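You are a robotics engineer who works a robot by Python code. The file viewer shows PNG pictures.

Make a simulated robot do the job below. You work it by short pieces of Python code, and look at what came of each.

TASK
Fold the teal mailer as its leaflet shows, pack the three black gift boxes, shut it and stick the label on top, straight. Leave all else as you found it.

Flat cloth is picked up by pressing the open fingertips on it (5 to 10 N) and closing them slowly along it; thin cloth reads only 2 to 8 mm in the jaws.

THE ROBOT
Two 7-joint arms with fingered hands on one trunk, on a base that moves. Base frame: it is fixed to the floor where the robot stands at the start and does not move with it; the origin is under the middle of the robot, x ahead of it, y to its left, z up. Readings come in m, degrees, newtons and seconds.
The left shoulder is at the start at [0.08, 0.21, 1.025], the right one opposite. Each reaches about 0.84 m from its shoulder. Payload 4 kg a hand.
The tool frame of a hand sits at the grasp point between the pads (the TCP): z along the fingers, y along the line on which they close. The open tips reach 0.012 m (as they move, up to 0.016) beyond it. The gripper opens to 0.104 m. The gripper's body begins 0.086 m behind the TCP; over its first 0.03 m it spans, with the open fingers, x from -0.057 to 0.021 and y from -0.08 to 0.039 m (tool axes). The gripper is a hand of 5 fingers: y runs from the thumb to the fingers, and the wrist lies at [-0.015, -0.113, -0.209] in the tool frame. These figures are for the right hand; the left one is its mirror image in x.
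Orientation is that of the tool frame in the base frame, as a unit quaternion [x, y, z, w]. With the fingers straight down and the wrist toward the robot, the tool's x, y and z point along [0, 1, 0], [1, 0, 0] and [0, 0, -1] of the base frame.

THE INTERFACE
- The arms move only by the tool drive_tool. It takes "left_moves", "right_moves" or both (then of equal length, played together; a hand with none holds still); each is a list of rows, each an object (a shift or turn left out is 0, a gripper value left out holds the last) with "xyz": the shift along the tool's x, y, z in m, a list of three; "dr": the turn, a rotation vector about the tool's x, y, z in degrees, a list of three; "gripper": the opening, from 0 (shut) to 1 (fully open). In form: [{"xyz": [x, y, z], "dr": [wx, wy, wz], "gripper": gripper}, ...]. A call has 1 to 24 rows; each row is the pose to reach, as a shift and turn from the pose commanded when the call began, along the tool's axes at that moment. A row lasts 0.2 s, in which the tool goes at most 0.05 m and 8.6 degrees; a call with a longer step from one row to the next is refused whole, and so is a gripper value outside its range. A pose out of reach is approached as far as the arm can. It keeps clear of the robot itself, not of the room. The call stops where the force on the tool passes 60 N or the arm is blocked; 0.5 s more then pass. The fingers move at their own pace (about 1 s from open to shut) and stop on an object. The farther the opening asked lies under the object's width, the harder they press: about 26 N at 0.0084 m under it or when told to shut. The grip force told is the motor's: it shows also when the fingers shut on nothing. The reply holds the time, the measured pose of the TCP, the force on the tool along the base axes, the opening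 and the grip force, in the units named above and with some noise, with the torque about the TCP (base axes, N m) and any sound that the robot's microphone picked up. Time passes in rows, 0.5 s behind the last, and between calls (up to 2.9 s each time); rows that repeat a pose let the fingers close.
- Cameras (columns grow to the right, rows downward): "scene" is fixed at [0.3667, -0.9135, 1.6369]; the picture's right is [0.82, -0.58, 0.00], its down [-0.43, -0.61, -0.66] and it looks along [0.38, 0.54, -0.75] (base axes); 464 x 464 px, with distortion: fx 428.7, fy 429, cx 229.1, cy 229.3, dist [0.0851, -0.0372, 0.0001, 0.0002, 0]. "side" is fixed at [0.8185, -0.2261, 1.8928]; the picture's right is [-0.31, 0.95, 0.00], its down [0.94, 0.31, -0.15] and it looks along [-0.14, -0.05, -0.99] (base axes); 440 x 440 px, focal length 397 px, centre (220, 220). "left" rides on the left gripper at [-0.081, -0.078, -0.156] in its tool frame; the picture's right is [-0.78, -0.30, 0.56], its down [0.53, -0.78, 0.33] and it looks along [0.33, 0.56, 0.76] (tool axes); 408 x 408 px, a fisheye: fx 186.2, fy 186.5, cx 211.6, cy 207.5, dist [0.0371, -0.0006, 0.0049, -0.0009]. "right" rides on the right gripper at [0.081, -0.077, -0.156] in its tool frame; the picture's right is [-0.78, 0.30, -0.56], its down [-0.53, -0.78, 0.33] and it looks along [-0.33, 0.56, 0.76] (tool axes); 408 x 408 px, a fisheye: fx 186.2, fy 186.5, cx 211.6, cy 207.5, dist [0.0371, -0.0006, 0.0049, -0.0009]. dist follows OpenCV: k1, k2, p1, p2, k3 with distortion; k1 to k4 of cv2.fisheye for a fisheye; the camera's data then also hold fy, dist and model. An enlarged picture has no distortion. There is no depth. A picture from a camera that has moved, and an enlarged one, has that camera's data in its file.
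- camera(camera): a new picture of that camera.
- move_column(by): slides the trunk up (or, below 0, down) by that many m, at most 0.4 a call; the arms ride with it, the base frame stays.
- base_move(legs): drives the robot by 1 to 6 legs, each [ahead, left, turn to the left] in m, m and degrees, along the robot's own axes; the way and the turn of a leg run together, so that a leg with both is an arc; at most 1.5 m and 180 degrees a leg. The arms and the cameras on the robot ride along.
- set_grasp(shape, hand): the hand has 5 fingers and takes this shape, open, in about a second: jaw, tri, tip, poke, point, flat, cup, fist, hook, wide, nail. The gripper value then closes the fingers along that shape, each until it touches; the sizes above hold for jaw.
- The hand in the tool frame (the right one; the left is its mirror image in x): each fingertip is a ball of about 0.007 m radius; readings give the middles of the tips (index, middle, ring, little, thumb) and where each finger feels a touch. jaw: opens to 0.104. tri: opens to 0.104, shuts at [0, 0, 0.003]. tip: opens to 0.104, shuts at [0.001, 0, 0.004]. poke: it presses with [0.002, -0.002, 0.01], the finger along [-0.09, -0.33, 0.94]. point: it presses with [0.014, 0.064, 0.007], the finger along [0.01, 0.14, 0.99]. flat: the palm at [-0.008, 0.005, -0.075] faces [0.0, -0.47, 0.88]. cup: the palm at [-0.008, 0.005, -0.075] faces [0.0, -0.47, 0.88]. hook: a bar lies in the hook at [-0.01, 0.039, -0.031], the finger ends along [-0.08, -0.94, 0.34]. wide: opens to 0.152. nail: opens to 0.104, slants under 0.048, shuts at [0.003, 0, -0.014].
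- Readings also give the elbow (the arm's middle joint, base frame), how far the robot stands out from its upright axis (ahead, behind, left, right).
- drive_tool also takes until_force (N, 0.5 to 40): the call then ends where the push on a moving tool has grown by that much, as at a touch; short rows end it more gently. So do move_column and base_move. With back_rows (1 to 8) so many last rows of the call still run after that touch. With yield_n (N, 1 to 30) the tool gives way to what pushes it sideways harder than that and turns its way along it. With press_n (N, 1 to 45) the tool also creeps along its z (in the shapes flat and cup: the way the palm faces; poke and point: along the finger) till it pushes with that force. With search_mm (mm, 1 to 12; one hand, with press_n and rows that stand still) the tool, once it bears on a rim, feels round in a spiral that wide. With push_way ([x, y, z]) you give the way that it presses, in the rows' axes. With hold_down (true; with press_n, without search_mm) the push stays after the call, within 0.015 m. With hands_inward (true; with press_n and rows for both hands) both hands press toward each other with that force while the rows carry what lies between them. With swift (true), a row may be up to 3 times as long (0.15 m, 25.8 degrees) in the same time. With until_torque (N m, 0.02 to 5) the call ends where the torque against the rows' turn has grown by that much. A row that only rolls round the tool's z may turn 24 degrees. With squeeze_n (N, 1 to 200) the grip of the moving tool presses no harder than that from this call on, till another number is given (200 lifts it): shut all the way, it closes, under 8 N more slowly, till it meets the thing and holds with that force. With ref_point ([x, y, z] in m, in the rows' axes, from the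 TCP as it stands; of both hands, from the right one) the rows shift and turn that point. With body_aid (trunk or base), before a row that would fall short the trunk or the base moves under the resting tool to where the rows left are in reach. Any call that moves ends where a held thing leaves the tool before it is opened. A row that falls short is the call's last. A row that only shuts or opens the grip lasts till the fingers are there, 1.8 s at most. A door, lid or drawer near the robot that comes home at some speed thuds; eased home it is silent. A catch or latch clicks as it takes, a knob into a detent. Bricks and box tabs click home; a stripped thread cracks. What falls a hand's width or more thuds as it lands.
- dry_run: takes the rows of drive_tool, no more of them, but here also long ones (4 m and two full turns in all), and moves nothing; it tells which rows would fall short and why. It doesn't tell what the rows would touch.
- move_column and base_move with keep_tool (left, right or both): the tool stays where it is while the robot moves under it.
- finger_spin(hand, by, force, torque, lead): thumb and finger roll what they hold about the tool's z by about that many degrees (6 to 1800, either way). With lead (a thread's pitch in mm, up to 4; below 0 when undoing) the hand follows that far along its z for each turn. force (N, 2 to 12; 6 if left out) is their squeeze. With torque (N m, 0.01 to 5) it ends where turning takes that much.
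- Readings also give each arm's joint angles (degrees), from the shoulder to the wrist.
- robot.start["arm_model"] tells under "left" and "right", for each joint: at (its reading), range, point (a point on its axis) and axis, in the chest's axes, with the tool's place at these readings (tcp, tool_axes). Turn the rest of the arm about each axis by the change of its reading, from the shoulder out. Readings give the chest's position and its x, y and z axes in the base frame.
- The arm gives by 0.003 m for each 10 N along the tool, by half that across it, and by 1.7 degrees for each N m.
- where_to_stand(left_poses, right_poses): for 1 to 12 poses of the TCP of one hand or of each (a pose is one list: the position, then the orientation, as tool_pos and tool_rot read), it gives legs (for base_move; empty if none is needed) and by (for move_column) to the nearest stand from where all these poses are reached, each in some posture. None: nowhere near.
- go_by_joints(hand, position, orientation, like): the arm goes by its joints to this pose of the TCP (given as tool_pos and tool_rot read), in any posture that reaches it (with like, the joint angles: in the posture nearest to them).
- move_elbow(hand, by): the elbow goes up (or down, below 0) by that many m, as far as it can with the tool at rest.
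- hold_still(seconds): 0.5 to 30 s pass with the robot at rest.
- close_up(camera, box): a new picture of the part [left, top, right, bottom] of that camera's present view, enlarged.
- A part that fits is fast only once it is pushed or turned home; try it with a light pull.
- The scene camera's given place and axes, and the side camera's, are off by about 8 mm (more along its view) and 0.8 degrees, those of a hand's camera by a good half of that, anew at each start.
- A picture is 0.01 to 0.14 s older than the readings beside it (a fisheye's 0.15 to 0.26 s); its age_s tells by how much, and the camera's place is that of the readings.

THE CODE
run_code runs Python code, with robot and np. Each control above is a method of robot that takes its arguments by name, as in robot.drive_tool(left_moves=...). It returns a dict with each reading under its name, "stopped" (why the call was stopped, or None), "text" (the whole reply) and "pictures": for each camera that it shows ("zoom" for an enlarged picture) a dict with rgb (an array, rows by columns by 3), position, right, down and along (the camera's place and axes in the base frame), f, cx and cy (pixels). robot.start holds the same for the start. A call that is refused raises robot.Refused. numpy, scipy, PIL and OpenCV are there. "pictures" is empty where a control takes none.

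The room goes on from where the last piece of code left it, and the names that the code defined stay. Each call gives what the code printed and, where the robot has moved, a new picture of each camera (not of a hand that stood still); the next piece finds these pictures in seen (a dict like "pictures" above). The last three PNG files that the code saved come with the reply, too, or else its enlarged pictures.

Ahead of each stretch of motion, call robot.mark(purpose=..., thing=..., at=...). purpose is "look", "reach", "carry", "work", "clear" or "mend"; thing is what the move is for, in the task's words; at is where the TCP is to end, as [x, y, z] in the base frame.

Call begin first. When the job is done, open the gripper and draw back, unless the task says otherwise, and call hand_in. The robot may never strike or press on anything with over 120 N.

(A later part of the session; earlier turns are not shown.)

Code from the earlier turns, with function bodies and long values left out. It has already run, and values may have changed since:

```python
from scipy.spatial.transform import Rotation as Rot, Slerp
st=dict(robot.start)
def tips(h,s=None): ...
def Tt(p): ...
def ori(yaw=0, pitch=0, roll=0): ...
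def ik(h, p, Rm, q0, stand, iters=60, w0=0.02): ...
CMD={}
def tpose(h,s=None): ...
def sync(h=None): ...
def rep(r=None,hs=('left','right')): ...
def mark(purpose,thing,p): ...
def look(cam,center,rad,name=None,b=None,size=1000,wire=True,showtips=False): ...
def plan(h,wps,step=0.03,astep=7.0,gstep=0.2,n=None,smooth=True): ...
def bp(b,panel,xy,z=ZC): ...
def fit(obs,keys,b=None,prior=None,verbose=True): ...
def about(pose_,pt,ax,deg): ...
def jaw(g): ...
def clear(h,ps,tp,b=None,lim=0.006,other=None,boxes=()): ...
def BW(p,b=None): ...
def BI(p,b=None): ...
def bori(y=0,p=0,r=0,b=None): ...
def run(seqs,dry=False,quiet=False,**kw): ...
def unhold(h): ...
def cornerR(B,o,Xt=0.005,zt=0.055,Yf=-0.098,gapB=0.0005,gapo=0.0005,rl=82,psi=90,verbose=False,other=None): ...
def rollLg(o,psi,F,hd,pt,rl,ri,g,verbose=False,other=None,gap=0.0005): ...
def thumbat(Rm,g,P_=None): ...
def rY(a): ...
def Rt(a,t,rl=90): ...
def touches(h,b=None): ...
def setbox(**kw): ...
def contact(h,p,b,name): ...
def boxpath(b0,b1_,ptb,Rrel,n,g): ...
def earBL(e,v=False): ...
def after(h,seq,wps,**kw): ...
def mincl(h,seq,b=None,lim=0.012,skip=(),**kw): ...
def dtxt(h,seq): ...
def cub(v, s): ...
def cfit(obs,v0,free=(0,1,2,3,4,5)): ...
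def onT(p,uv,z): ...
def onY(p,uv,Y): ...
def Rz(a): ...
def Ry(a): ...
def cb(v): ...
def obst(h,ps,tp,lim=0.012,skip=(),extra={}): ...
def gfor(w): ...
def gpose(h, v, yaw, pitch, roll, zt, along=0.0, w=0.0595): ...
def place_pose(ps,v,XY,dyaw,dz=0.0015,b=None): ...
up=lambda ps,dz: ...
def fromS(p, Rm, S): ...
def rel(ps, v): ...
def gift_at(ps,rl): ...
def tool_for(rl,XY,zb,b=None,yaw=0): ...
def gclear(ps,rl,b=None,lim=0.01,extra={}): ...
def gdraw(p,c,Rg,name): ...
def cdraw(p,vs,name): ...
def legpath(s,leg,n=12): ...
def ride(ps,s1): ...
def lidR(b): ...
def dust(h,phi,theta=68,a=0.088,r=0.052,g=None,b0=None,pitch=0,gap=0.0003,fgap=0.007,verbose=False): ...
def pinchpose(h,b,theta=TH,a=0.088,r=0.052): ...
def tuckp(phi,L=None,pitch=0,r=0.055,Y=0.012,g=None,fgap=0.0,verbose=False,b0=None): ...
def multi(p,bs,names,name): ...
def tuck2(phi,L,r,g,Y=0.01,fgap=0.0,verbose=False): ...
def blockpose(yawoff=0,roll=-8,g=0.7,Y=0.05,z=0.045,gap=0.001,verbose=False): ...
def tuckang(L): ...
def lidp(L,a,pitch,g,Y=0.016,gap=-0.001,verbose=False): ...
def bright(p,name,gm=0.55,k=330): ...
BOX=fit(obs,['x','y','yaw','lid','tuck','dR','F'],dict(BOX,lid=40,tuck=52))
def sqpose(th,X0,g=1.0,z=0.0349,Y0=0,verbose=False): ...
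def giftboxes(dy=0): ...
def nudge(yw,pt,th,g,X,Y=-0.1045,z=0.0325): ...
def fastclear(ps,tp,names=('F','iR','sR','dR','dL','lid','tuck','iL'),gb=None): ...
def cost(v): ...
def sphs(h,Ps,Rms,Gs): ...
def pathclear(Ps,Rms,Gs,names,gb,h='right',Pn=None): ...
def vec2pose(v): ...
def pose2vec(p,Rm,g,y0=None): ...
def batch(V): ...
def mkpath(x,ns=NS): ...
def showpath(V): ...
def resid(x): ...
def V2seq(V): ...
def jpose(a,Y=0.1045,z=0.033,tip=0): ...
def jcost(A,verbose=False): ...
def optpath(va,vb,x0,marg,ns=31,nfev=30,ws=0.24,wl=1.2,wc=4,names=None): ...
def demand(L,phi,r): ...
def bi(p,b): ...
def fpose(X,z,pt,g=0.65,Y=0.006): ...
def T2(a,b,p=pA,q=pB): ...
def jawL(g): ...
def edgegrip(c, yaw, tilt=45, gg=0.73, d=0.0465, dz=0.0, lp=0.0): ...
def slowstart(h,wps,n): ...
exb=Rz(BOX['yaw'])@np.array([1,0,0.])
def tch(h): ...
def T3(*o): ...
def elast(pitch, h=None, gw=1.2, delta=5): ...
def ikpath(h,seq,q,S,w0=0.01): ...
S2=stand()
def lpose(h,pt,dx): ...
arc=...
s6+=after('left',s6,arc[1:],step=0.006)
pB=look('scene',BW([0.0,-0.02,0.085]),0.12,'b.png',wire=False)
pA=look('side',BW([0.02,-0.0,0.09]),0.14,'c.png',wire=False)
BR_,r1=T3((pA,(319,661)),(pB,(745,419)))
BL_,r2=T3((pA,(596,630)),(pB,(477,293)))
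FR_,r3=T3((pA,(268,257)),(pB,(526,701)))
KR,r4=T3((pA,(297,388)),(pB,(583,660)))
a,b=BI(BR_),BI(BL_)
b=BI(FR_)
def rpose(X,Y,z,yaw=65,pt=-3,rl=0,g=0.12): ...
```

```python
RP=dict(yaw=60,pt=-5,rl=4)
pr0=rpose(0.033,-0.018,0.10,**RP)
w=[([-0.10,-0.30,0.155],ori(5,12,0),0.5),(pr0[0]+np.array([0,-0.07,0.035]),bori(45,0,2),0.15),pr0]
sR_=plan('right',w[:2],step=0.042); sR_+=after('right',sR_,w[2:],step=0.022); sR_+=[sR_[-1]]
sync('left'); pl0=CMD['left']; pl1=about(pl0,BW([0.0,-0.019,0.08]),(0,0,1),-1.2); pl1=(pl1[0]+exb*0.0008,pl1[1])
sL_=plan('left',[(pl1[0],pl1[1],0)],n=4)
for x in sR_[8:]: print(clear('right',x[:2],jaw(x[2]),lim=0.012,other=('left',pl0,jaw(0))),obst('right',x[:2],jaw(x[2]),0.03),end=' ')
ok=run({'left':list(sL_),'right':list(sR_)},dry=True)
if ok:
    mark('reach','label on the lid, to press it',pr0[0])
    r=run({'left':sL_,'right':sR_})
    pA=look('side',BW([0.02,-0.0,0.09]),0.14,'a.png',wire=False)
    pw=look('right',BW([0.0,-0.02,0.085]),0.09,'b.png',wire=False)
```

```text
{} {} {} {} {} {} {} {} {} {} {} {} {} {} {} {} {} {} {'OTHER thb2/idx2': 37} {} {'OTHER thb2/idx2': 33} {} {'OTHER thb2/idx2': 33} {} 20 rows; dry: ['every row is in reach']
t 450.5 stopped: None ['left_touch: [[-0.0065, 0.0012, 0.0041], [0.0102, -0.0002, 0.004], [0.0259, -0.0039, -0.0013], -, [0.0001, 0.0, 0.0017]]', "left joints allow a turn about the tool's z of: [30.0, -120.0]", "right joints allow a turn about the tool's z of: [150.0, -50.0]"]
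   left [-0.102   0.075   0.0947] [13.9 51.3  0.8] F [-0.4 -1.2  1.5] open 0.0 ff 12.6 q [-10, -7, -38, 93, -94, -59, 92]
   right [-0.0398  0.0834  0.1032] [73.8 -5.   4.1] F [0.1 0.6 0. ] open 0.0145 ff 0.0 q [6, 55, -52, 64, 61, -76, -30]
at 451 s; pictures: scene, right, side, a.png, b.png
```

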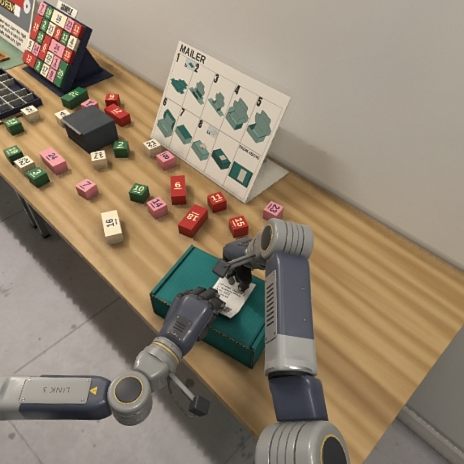

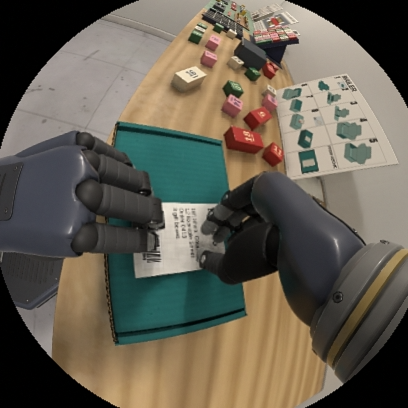

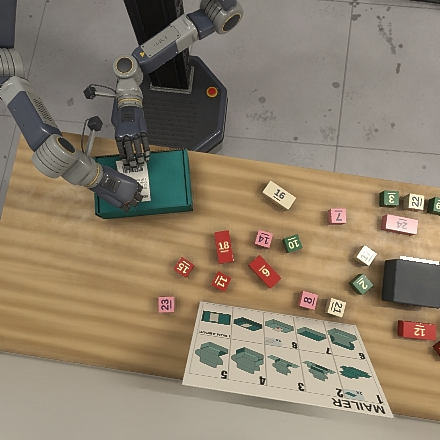

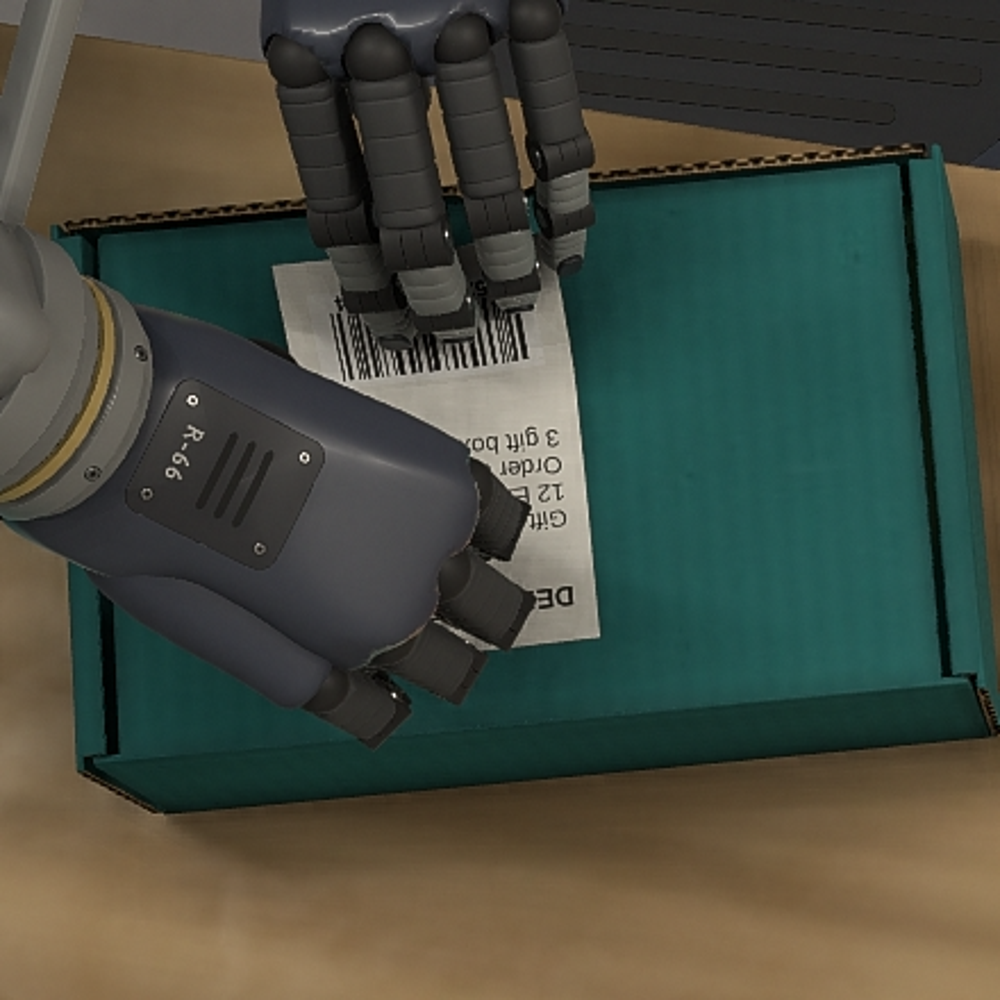

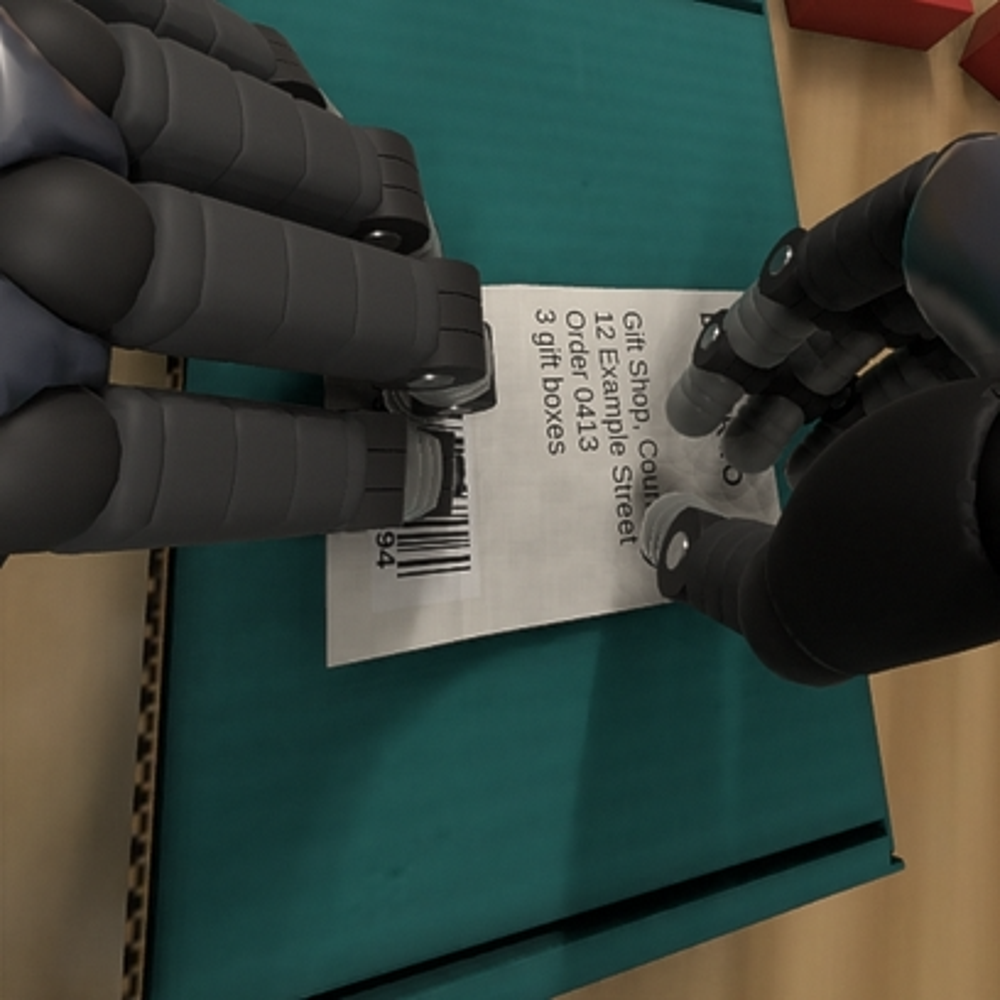

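```python
b1=fit([(pA,(99,235),'lid',(0.3035,-0.1115)),(pA,(900,163),'lid',(0.3035,0.1115)),(pA,(942,676),'lid',(0.1545,0.1115)),(pA,(120,754),'lid',(0.1545,-0.1115))],['x','y','yaw'])
for k_ in ('x','y','yaw'): BOX[k_]=b1[k_]
exb=Rz(BOX['yaw'])@np.array([1,0,0.]); eyb=Rz(BOX['yaw'])@np.array([0,1,0.])
pr1=rpose(0.033,-0.018,0.080,**RP)
mark('work','label on the lid',pr1[0])
r=run({'right':plan('right',[pr1],step=0.003)},until_force=7)
print(np.round([BI(Tt(t)) for t in tips('right')],4),'TCP',np.round(BI(tpose('right')[0]),4))
pl0,Rl0=tpose('left'); sync('left')
wL=[(pl0+[0,0,0.002],Rl0,0.09),(pl0-exb*0.004+[0,0,0.004],Rl0,0.09),(pl0-exb*0.012+[0,0,0.007],Rl0,0.12),(pl0-exb*0.024+[0,0,0.009],Rl0,0.15),(pl0-exb*0.04+[0,0,0.012],Rl0,0.2),(pl0-exb*0.06+eyb*0.01+[0,0,0.018],Rl0,0.25)]
wL+=after('left',wL,[(pl0-exb*0.085+eyb*0.07+[0,0,0.04],bori(-3,48,0),0.4),([-0.19,0.33,0.17],ori(0,40,0),0.7)],step=0.04)
print(dtxt('left',wL),[obst('left',x[:2],jaw(x[2]),0.03) for x in wL[5:]])
pw=look('right',BW([0.0,-0.02,0.085]),0.09,'b.png',wire=False)
```

```text
{'x': (-0.0687, 0.6), 'y': (0.1066, 0.7), 'yaw': (14.1819, 0.3)}
res mm [0.8 1.3 1.  1.5]
t 452.8 stopped: stopped in row 7 (right hand): the force on the tool changed by as much as was asked; the commanded pose now lies on the row's line, as far along as the tool got ['left_touch: [[-0.0056, 0.0014, 0.0035], [0.0108, 0.0002, 0.0037], [0.0259, -0.0047, -0.0014], -, [0.0003, 0.0002, 0.0022]]', 'right_touch: [-, [-0.0152, 0.0092, 0.0108], -, -, -]', "right joints allow a turn about the tool's z of: [150.0, -50.0]", "stopped in row 7 (right hand): the force on the tool changed by as much as was asked; the commanded pose now lies on the row's line, as far along as the tool got"]
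   right [-0.0366  0.0849  0.0911] [74.3 -4.4  3.9] F [-1.1  0.6  4.5] open 0.0135 ff 0.0 q [6, 54, -52, 62, 60, -74, -32]
[[ 0.0264 -0.0149  0.0868]
 [ 0.0424 -0.0231  0.0872]
 [ 0.0563 -0.0303  0.0883]
 [ 0.0722 -0.0366  0.0984]
 [ 0.0178 -0.0419  0.089 ]] TCP [ 0.0258 -0.0289  0.0911]
every row is in reach [{}, {}, {}, {}, {}, {}, {}, {}]
at 453 s; pictures: scene, right, side, b.png
```

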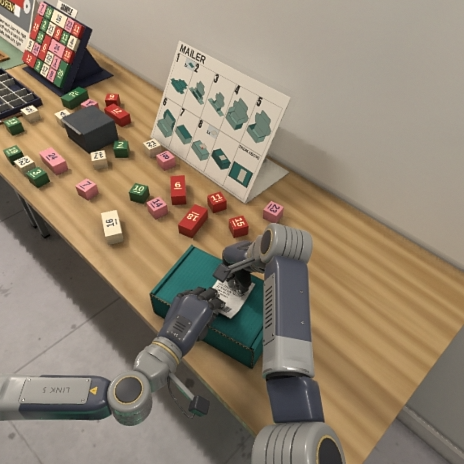

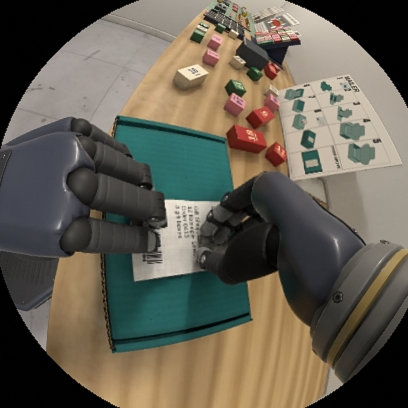

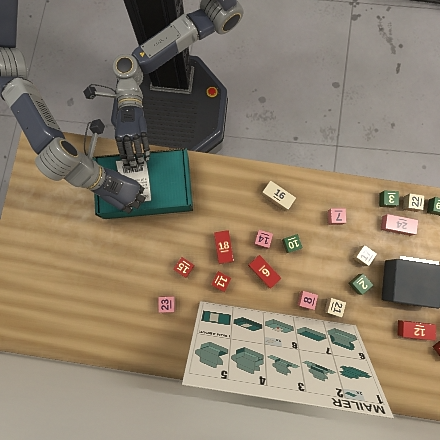

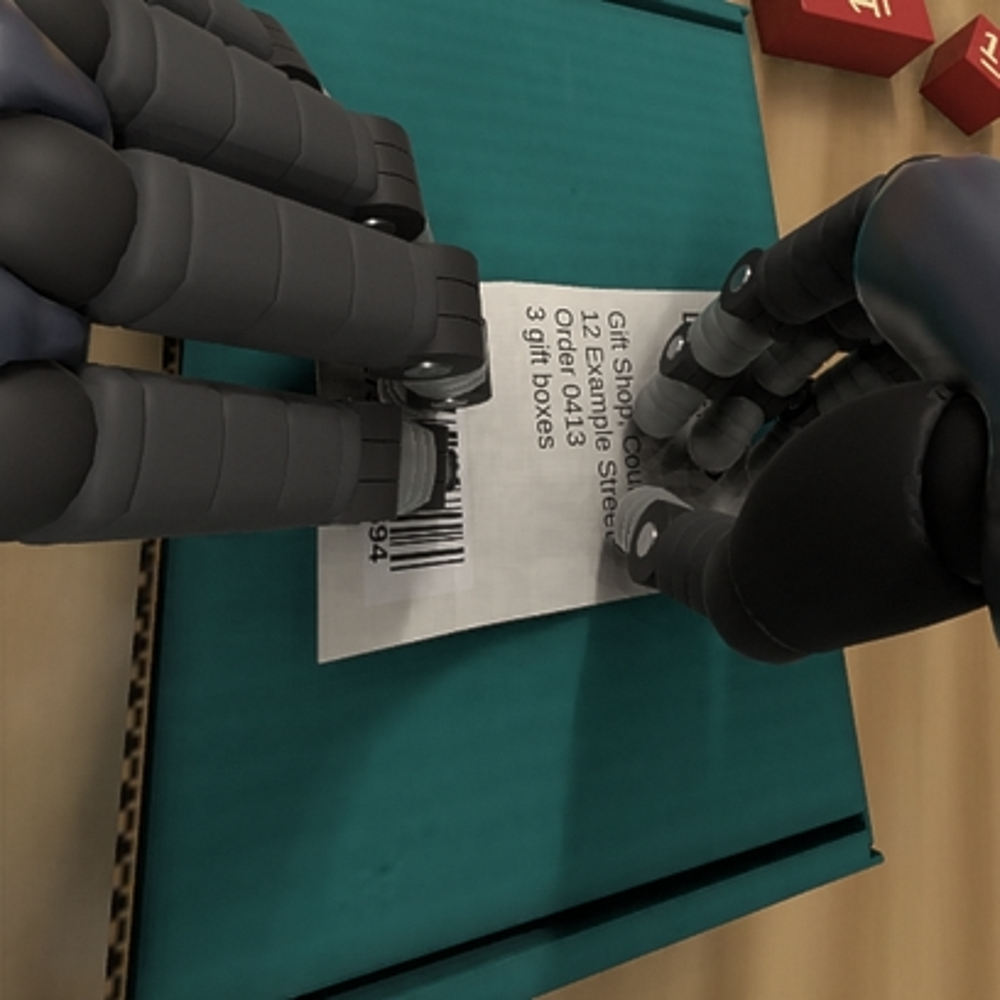

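```python
print(np.round(BI(CMD['right'][0]),4),np.round(BI(rpose(0.033,-0.018,0.0865,**RP)[0]),4))
mark('clear','label on the lid',wL[-1][0])
r=run({'left':[wL[0]]+wL})
rep(r,hs=('right',))
pw=look('right',BW([0.0,-0.02,0.085]),0.09,'a.png',wire=False)
pB=look('scene',BW([0.0,-0.02,0.085]),0.12,'b.png',wire=False)
pA=look('side',BW([0.02,-0.0,0.09]),0.14,'c.png',wire=False)
```

```text
[ 0.0258 -0.0289  0.0911] [ 0.0247 -0.0281  0.0917]
t 456.1 stopped: None ['right_touch: [-, [-0.0155, 0.0109, 0.0113], -, -, -]', "left joints allow a turn about the tool's z of: [180.0, -130.0]"]
   left [-0.1916  0.3303  0.169 ] [-0.3 40.  -0.1] F [-0.1  0.1  0.6] open 0.073 ff 0.0 q [-46, -62, 46, 128, -35, -8, 77]
t 456.1 stopped: None ['right_touch: [-, [-0.0155, 0.0109, 0.0113], -, -, -]', "left joints allow a turn about the tool's z of: [180.0, -130.0]"]
   right [-0.0382  0.0843  0.0903] [74.2 -4.9  3.4] F [-2.2 -1.7  5.5] open 0.0134 ff 0.0 q [6, 54, -52, 63, 60, -74, -32]
at 458 s; pictures: scene, left, side, a.png, b.png, c.png
```

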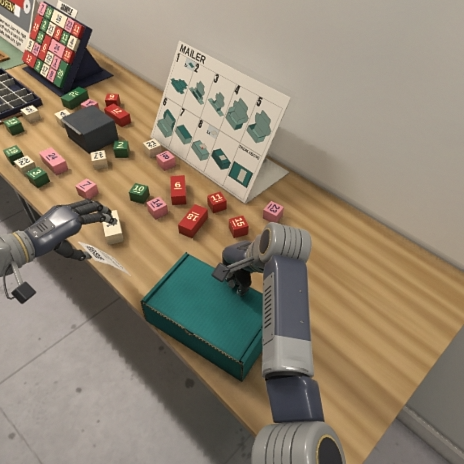

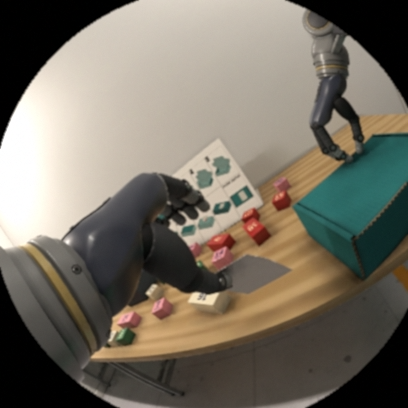

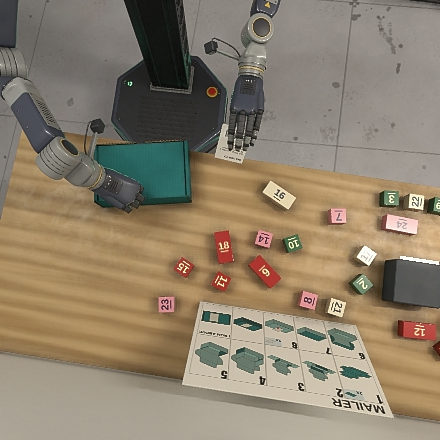

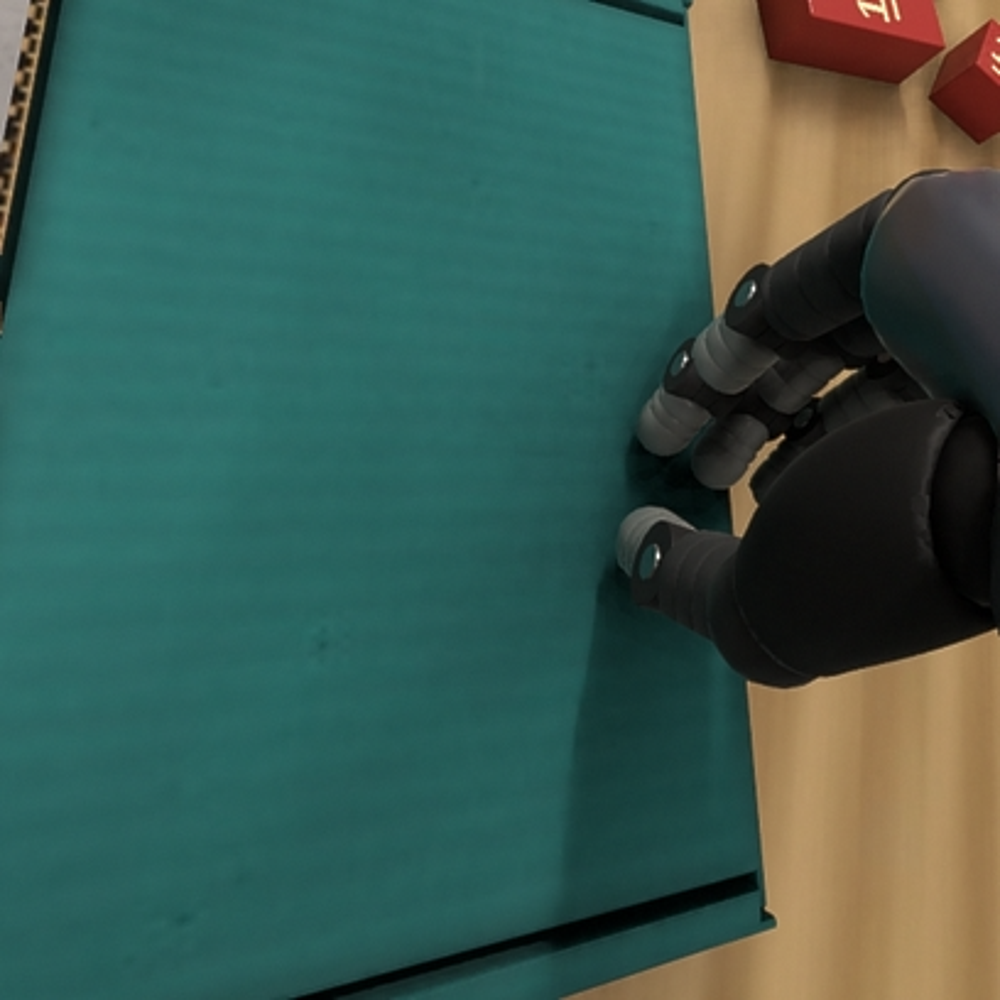

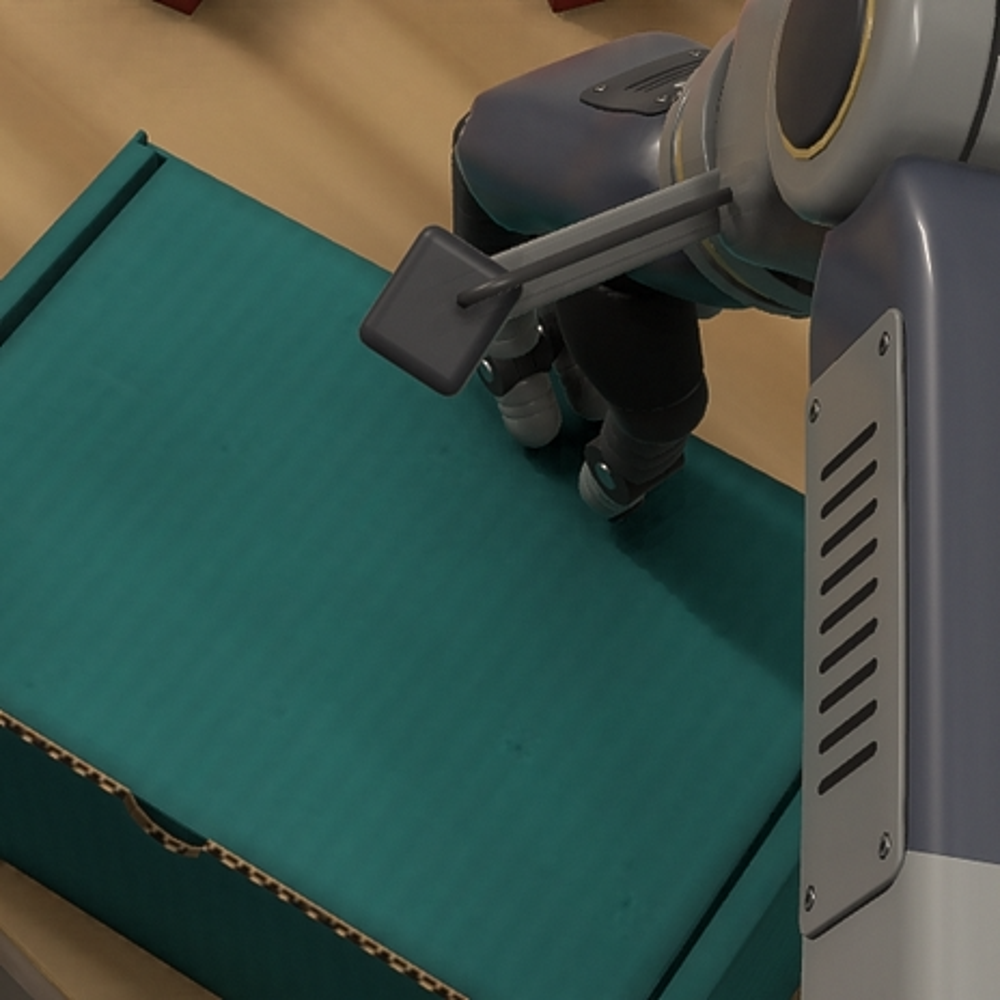

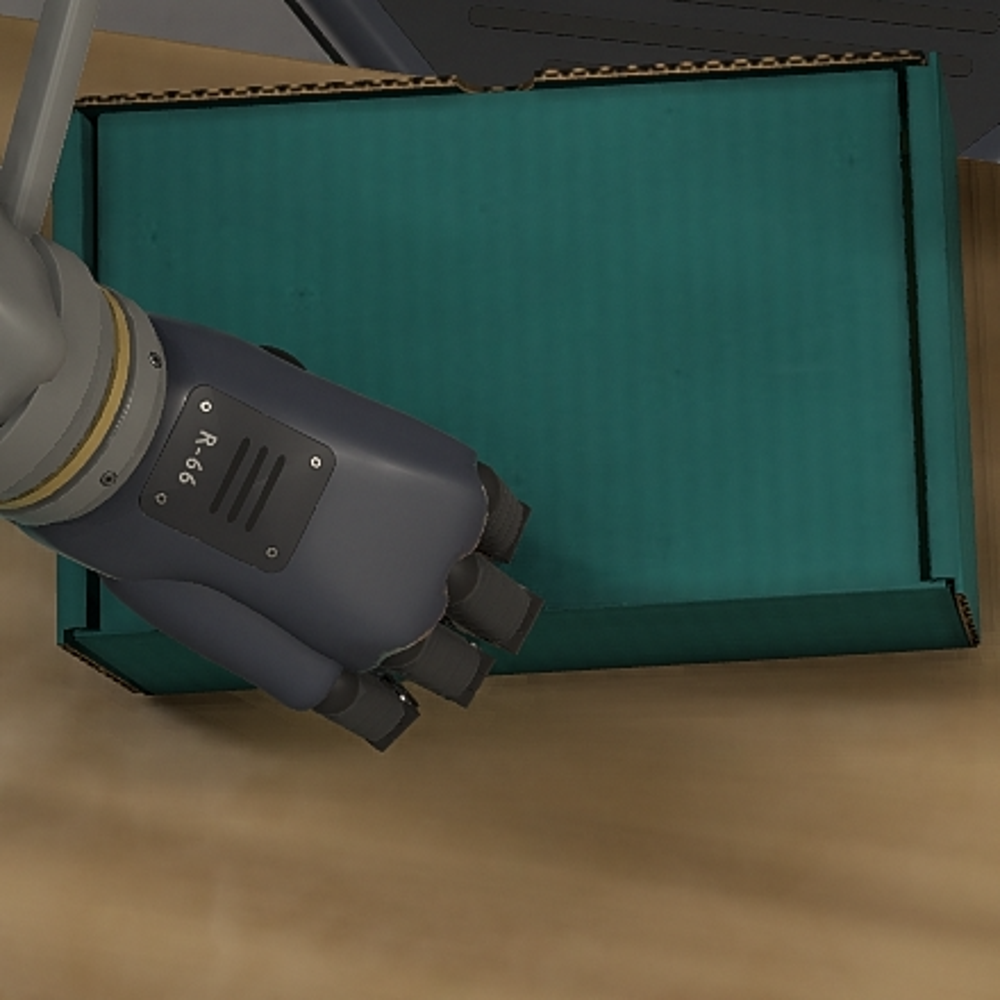

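```python
print(st['last']['text'])
th=Tt(tips('left'))[4]; print(th)
pl=look('left',th+[0.03,0,-0.01],0.07,'a.png',wire=False)
pB=look('scene',th+[0.02,0,-0.01],0.09,'b.png',wire=False)
pA=look('side',th+[0.03,0,-0.01],0.09,'c.png',wire=False)
```

```text
time: 456.1
left_tool_pos: [0.4769, -0.2929, 0.9717]
left_tool_rot: [0.606, 0.718, 0.261, 0.221]
left_force: [-0.1, 0.1, 0.6]
left_ft_torque: [0.03, -0.01, 0.01]
left_opening: 0.073
left_finger_force: 0.0
left_shape: jaw
left_fingertips: [[-0.006, 0.0433, 0.0042], [0.0106, 0.0426, 0.0031], [0.0281, 0.0431, 0.0007], [0.0417, 0.0434, -0.0134], [-0.0001, -0.0443, 0.003]]
left_joint angles: [-45.9, -61.7, 45.8, 128.0, -35.4, -7.9, 77.1]
left_elbow: [-0.041, -0.3086, 1.1037]
right_tool_pos: [0.6704, -0.5089, 0.893]
right_tool_rot: [0.05, 0.997, -0.041, -0.032]
right_force: [-1.9, -2.1, 5.5]
right_ft_torque: [0.04, -0.07, 0.01]
right_opening: 0.0134
right_finger_force: 0.0
right_shape: jaw
right_fingertips: [[0.0061, 0.0128, 0.0037], [-0.0107, 0.0131, 0.0042], [-0.0273, 0.014, -0.0001], [-0.0435, 0.0156, -0.0115], [0.0003, -0.015, 0.0033]]
right_touch: [-, [-0.0155, 0.0109, 0.0113], -, -, -]
right_joint angles: [5.8, 54.0, -52.3, 62.8, 60.0, -74.2, -31.8]
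right_elbow: [0.5168, -0.8466, 1.0438]
left joints allow a turn about the tool's z of: [180.0, -130.0]
trunk travel left (down, up): [-0.607, 0.233]
robot x, y, heading: [0.1651, -0.6716, 12.3]
stands out: [0.607, 0.27, 0.465, 0.325]
chest position: [0.161, -0.67, 1.2311]
chest axes: [[0.9761, 0.2173, -0.001], [-0.2173, 0.9761, -0.0001], [0.001, 0.0003, 1.0]]
[-0.2236  0.3303  0.1382]
at 458 s; pictures: a.png, b.png, c.png
```

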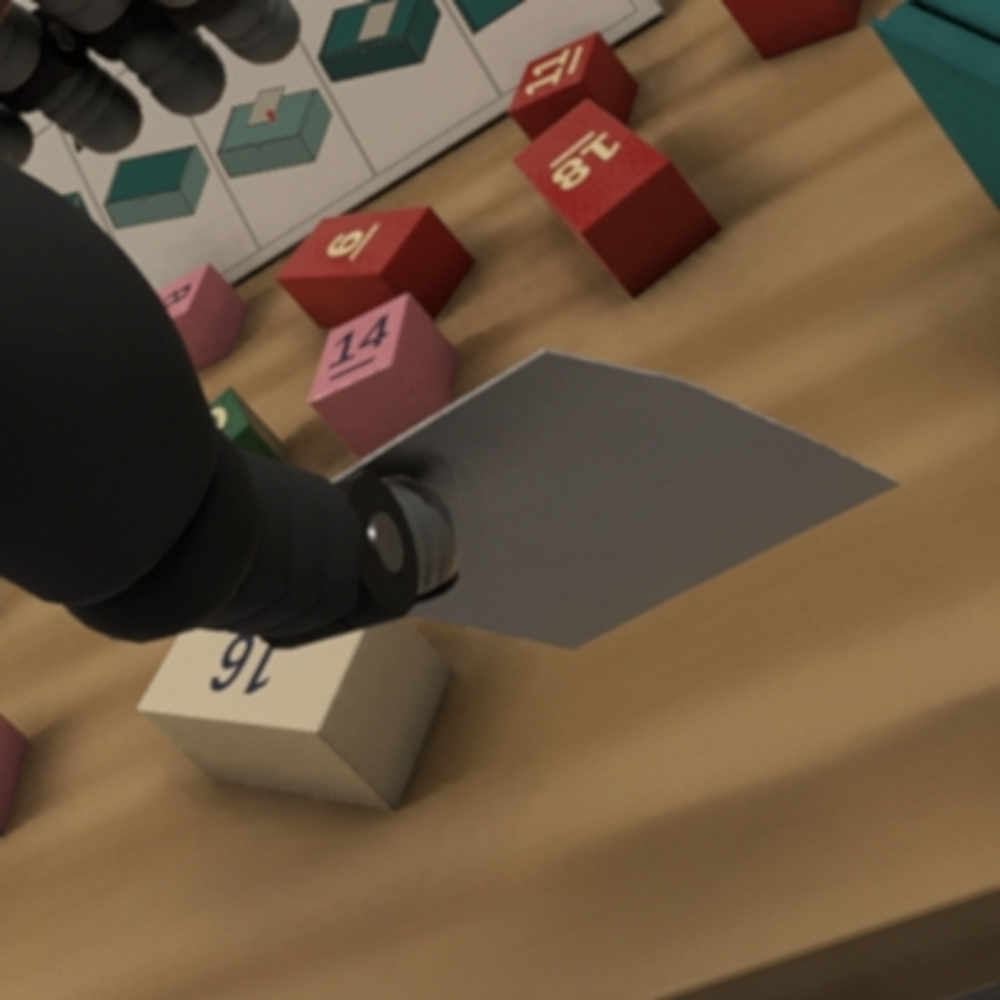

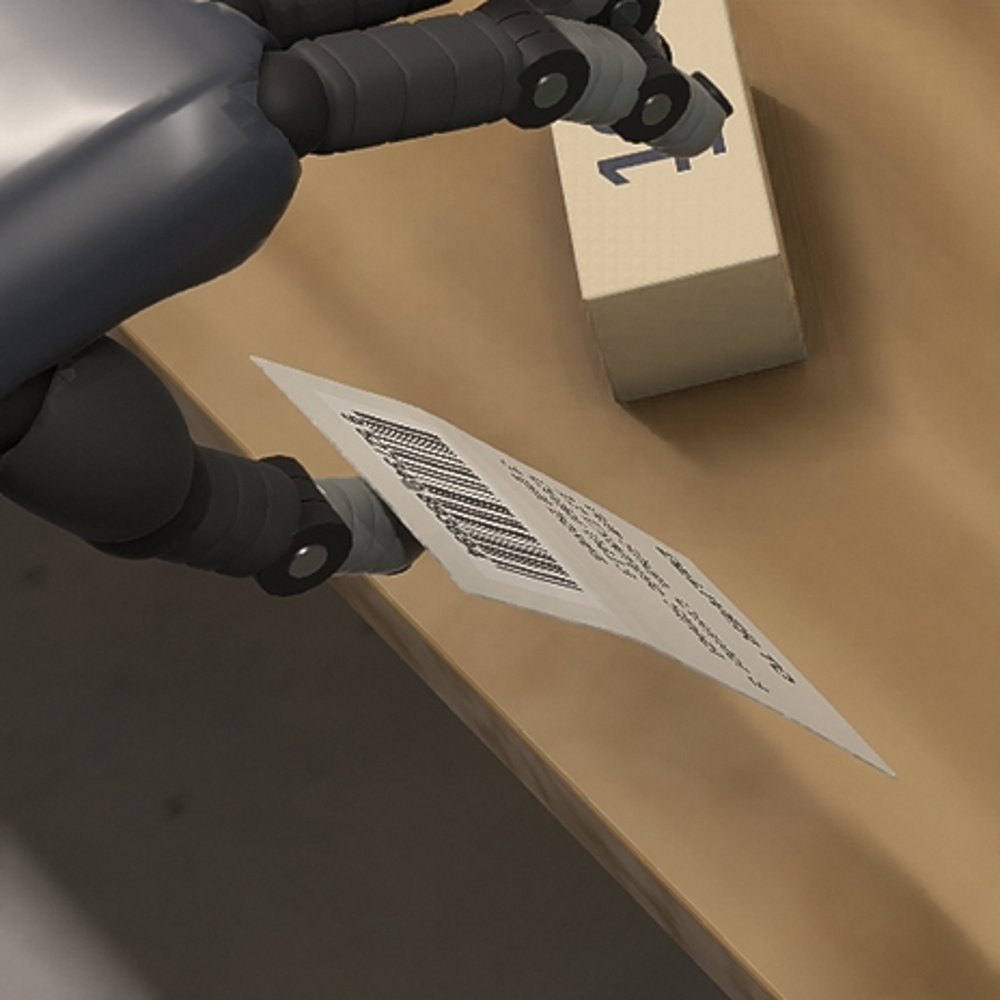

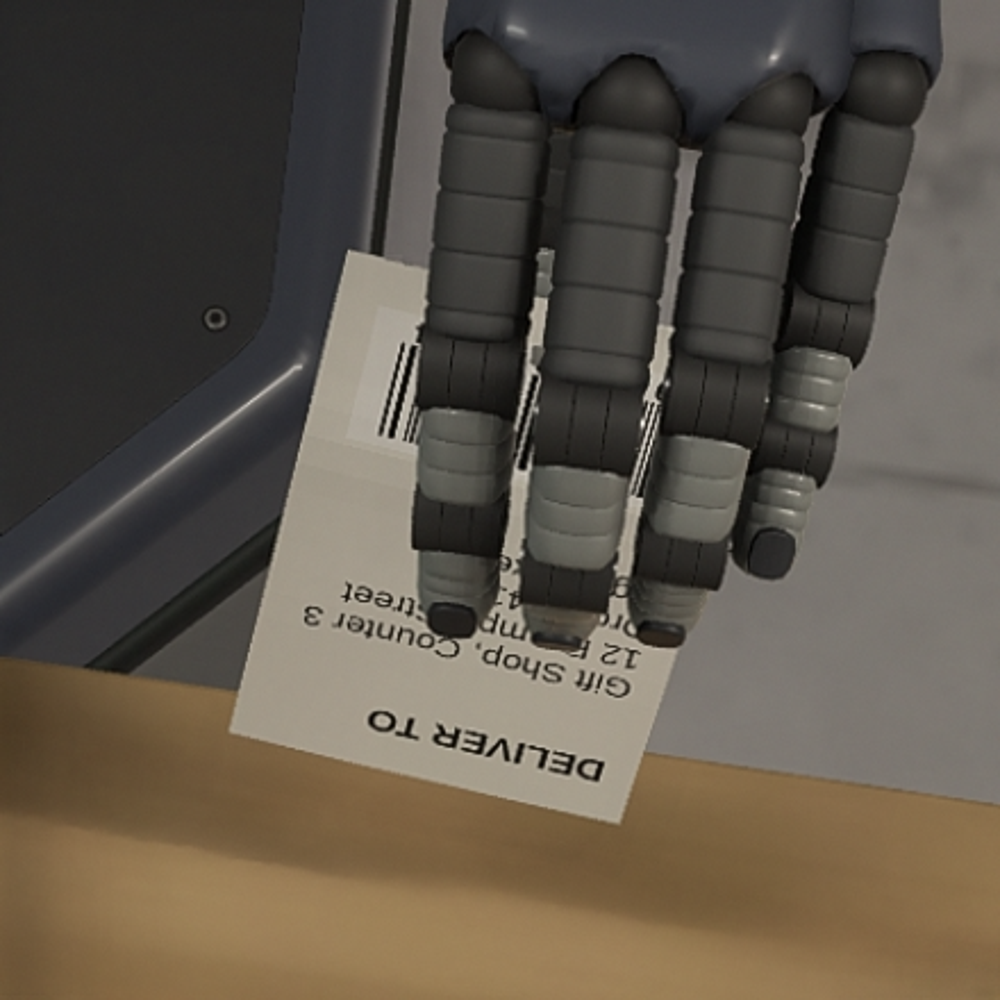

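```python
FR_,r1=T3((pA,(349,249)),(pB,(469,592))); BR_,r2=T3((pA,(229,733)),(pB,(896,776))); BL_,r3=T3((pA,(621,823)),(pl,(573,648))); KR,r4=T3((pA,(294,465)),(pB,(616,633))); FL_,r5=T3((pB,(250,355)),(pA,(715,337)))
FR2,r6=T3((pB,(469,592)),(pl,(546,348))); BR2,r7=T3((pB,(896,776)),(pl,(900,484)))
for n,X,rr in [('FR',FR_,r1),('FR2',FR2,r6),('FL?',FL_,r5),('KR',KR,r4),('BR',BR_,r2),('BR2',BR2,r7),('BL',BL_,r3)]: print(n,np.round(X,4),rr)
u=KR-FR_; print('tab len',np.linalg.norm(u)); u/=np.linalg.norm(u); v=BL_-BR_; v-=u*(v@u); v/=np.linalg.norm(v); n=np.cross(u,v)
print('u',np.round(u,3),'v',np.round(v,3),'thumb in tab frame',np.round([(th-FR_)@u,(th-FR_)@v,(th-FR_)@n],4))
pv=look('side',BW([-0.03,0,0.08]),0.16,'a.png',wire=False); bright(pv,'a.png')
pz=look('scene',BW([-0.03,0,0.05]),0.16,'b.png',wire=False); bright(pz,'b.png')
pl2=look('left',th,0.025,'c.png',wire=False); bright(pl2,'c.png')
```

```text
FR [-0.2259  0.2966  0.1553] [0.3 0.3]
FR2 [-0.2252  0.2982  0.1542] [0.8 0.8]
FL? [-0.2222  0.3632  0.1555] [2.5 2.5]
KR [-0.2013  0.2941  0.1236] [4.2 4.2]
BR [-0.1677  0.2845  0.0597] [0.5 0.5]
BR2 [-0.1681  0.285   0.0589] [0.5 0.5]
BL [-0.164   0.3598  0.0505] [0. 0.]
tab len 0.04021249476361344
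u [ 0.612 -0.063 -0.789] v [ 0.011  0.997 -0.071] thumb in tab frame [ 0.0127  0.0348 -0.0074]
at 458 s; pictures: a.png, b.png, c.png
```

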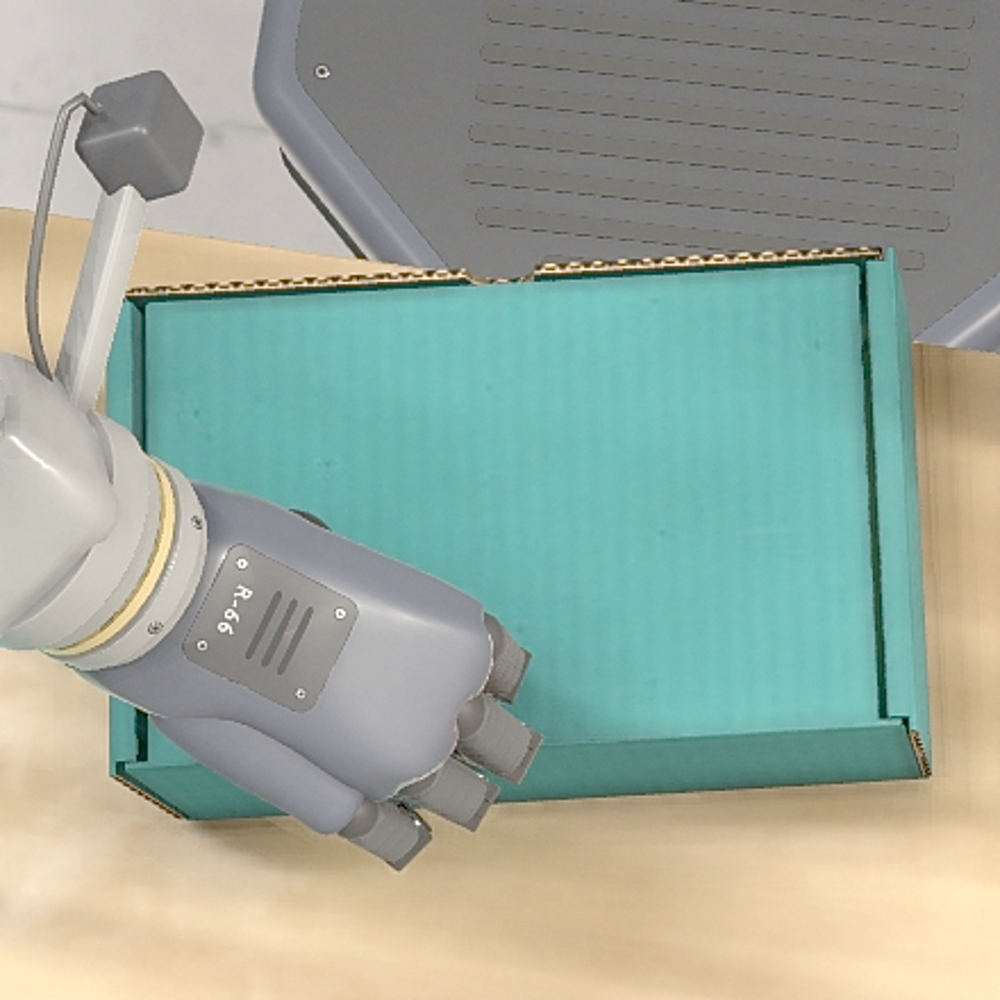

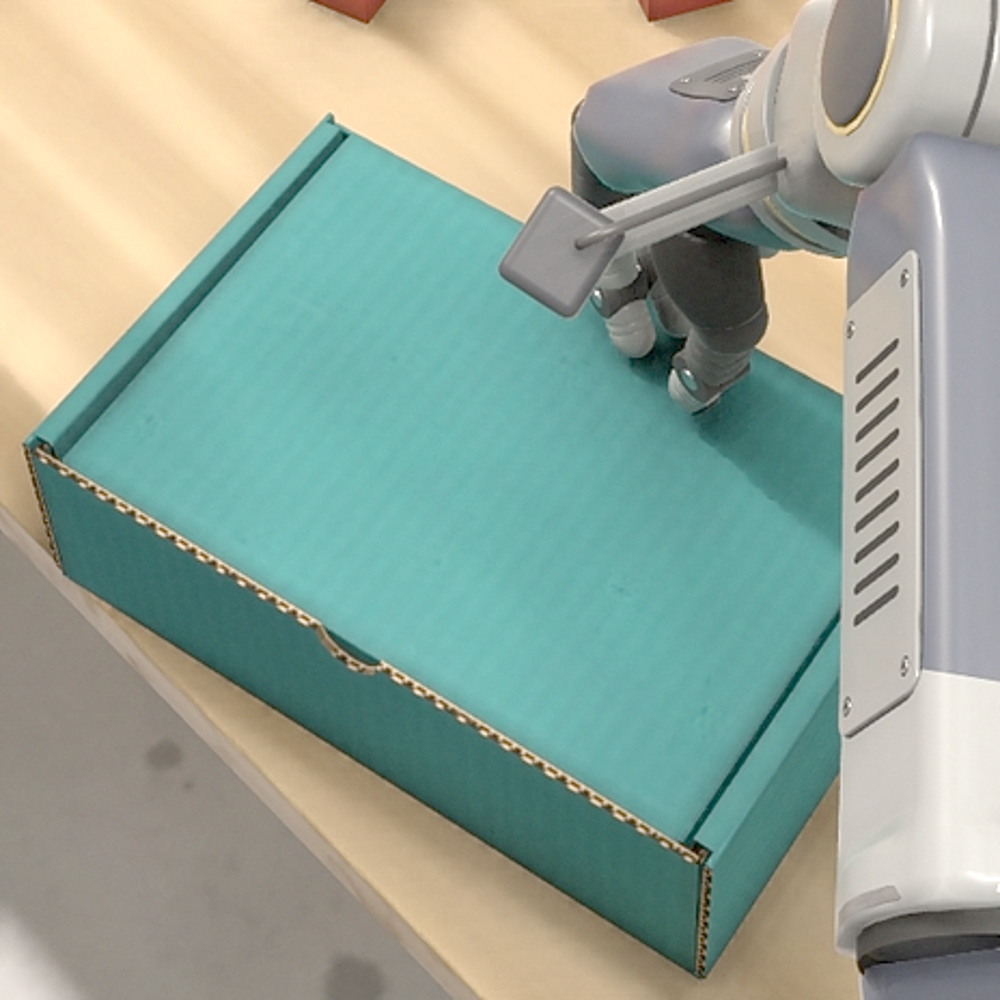

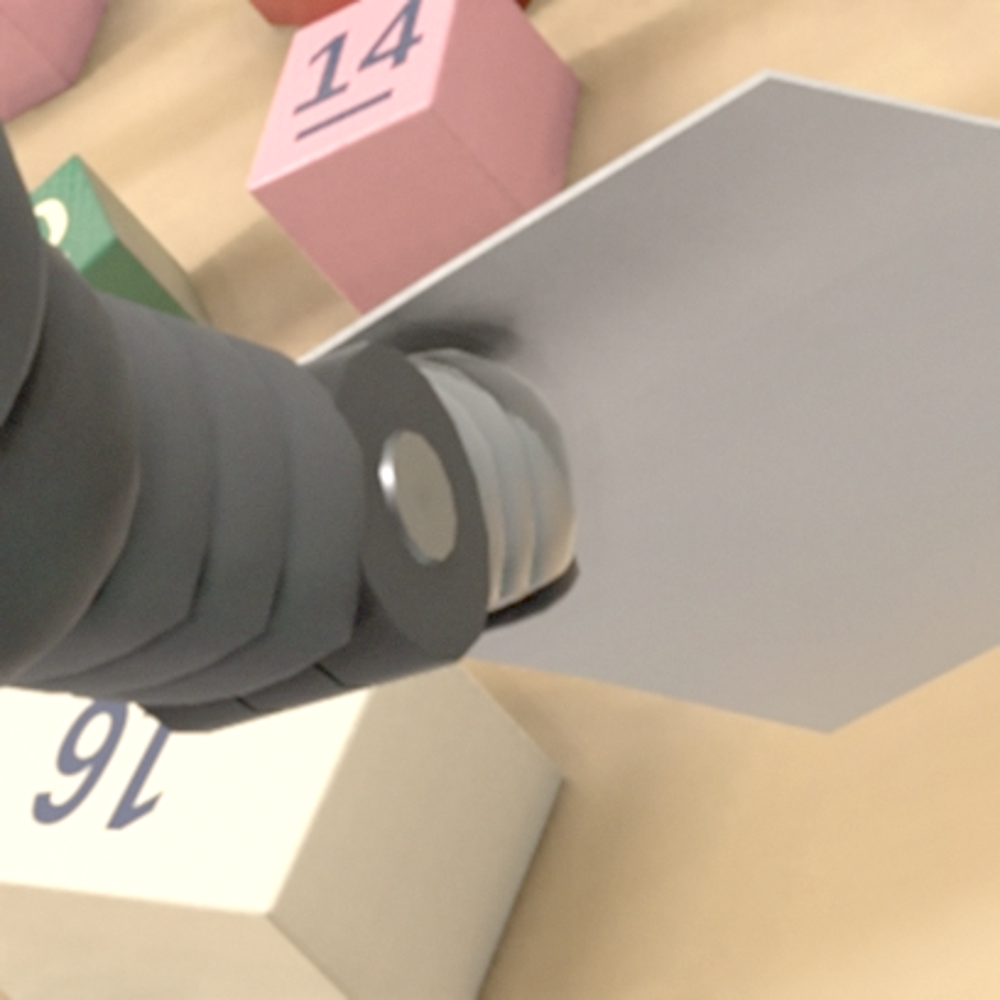

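```python
obs=[(pz,(701,978),'oR',(-0.0775,-0.1225)),(pz,(699,860),'F',(-0.1535,-0.1197)),(pz,(331,114),'oL',(0.0775,0.201)),(pz,(25,444),'oL',(-0.0775,0.201)),(pz,(62,573),'oL',(-0.0775,0.1225)),(pz,(351,136),'lid',(0.1545,0.1115)),(pz,(38,453),'F',(-0.1535,0.1197)),
(pv,(146,304),'lid',(0.3035,-0.1115)),(pv,(858,265),'lid',(0.3035,0.1115)),(pv,(883,250),'F',(-0.1535,0.1197)),(pv,(111,775),'oR',(0.0775,-0.201)),(pv,(184,819),'oR',(0.0775,-0.1225)),(pv,(893,248),'oL',(-0.0775,0.201)),(pv,(928,777),'oL',(0.0775,0.1225)),(pv,(147,761),'lid',(0.1545,-0.1115)),(pv,(879,719),'lid',(0.1545,0.1115))]
b1=fit(obs,['x','y','yaw','F','lid','B'])
for k_ in ('x','y','yaw','F','lid','B'): BOX[k_]=b1[k_]
exb=Rz(BOX['yaw'])@np.array([1,0,0.]); eyb=Rz(BOX['yaw'])@np.array([0,1,0.])
print('corner',np.round(BW([-0.0775,0.1225,0]),4),'lid ends',np.round(BI(bp(BOX,'lid',(0.3035,0))),4),np.round(BI(bp(BOX,'lid',(0.1545,0))),4))
print('right tips',np.round([BI(Tt(t)) for t in tips('right')],4).tolist())
p0,Rm0=tpose('left'); sync('left'); sync('right')
LT={n:Rm0.T@(X-th) for n,X in (('FR',FR_),('BR',BR_),('BL',BL_))}; print({k:np.round(v,4) for k,v in LT.items()})
def tpos(X,Y,z,Rm,g): return (BW([X,Y,z])-Rm@jawL(g)[4],Rm,g)
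Rh=bori(0,50,0); Rh=Rot.from_rotvec(Rh[:,1]*np.radians(5)).as_matrix()@Rh
hv=tpos(-0.005,-0.023,0.185,Rh,0.25)
w=[(p0+[0.02,-0.01,0.035],ori(3,44,0),0.55),(hv[0]+[-0.02,0.08,0.015],Rh,0.25),hv]
sL_=plan('left',w,step=0.022,gstep=0.1); sL_+=[sL_[-1]]
pr,Rr=tpose('right'); wR=[(pr+[0,0,0.012],Rr,0.12),rpose(0.03,-0.115,0.115,**RP)]
sR_=plan('right',wR[:1],step=0.008); sR_+=after('right',sR_,wR[1:],step=0.02); print(len(sL_),len(sR_))
for x in sL_:
    t_=x[0]+x[1]@jawL(x[2])[4]; print(np.round(BI(t_+x[1]@LT['BR']),3),round(t_[2]+(x[1]@LT['BL'])[2],3),clear('left',x[:2],jaw(x[2]),other=('right',sR_[-1][:2],jaw(0.12))))
run({'left':list(sL_),'right':list(sR_)},dry=True)
```

```text
{'x': (-0.0966, 0.4), 'y': (0.101, 0.3), 'yaw': (12.1, 0.1), 'F': (89.3021, 0.6), 'lid': (89.7583, 0.8), 'B': (91.6498, 0.5)}
res mm [0.7 0.3 0.5 0.7 0.7 0.7 1.1 1.2 1.1 1.2 1.8 1.7 1.7 0.2 1.8 1.1]
corner [-0.1981  0.2045  0.    ] lid ends [-0.0747 -0.      0.0751] [ 0.0743 -0.      0.0787]
right tips [[0.0538, -0.0146, 0.0859], [0.0687, -0.0223, 0.0844], [0.0842, -0.029, 0.0876], [0.1003, -0.0346, 0.0978], [0.0461, -0.0419, 0.0883]]
{'FR': array([-0.0337,  0.0093, -0.0144]), 'BR': array([-0.0455, -0.0075,  0.0963]), 'BL': array([ 0.0299, -0.0108,  0.1055])}
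15 8
[-0.014  0.188  0.086] 0.077 {}
[0.002 0.179 0.103] 0.094 {}
[0.013 0.168 0.107] 0.099 {}
[0.023 0.153 0.112] 0.104 {}
[0.032 0.134 0.116] 0.109 {}
[0.039 0.112 0.119] 0.113 {}
[0.046 0.09  0.122] 0.117 {}
[0.052 0.067 0.125] 0.12 {}
[0.058 0.044 0.128] 0.123 {}
[0.063 0.024 0.13 ] 0.126 {}
[0.065 0.003 0.129] 0.125 {}
[ 0.066 -0.018  0.125] 0.121 {}
[ 0.067 -0.039  0.121] 0.116 {}
[ 0.067 -0.06   0.115] 0.111 {}
[ 0.067 -0.06   0.115] 0.111 {}
15 rows; dry: ['every row is in reach']
at 458 s; pictures: scene, side
```

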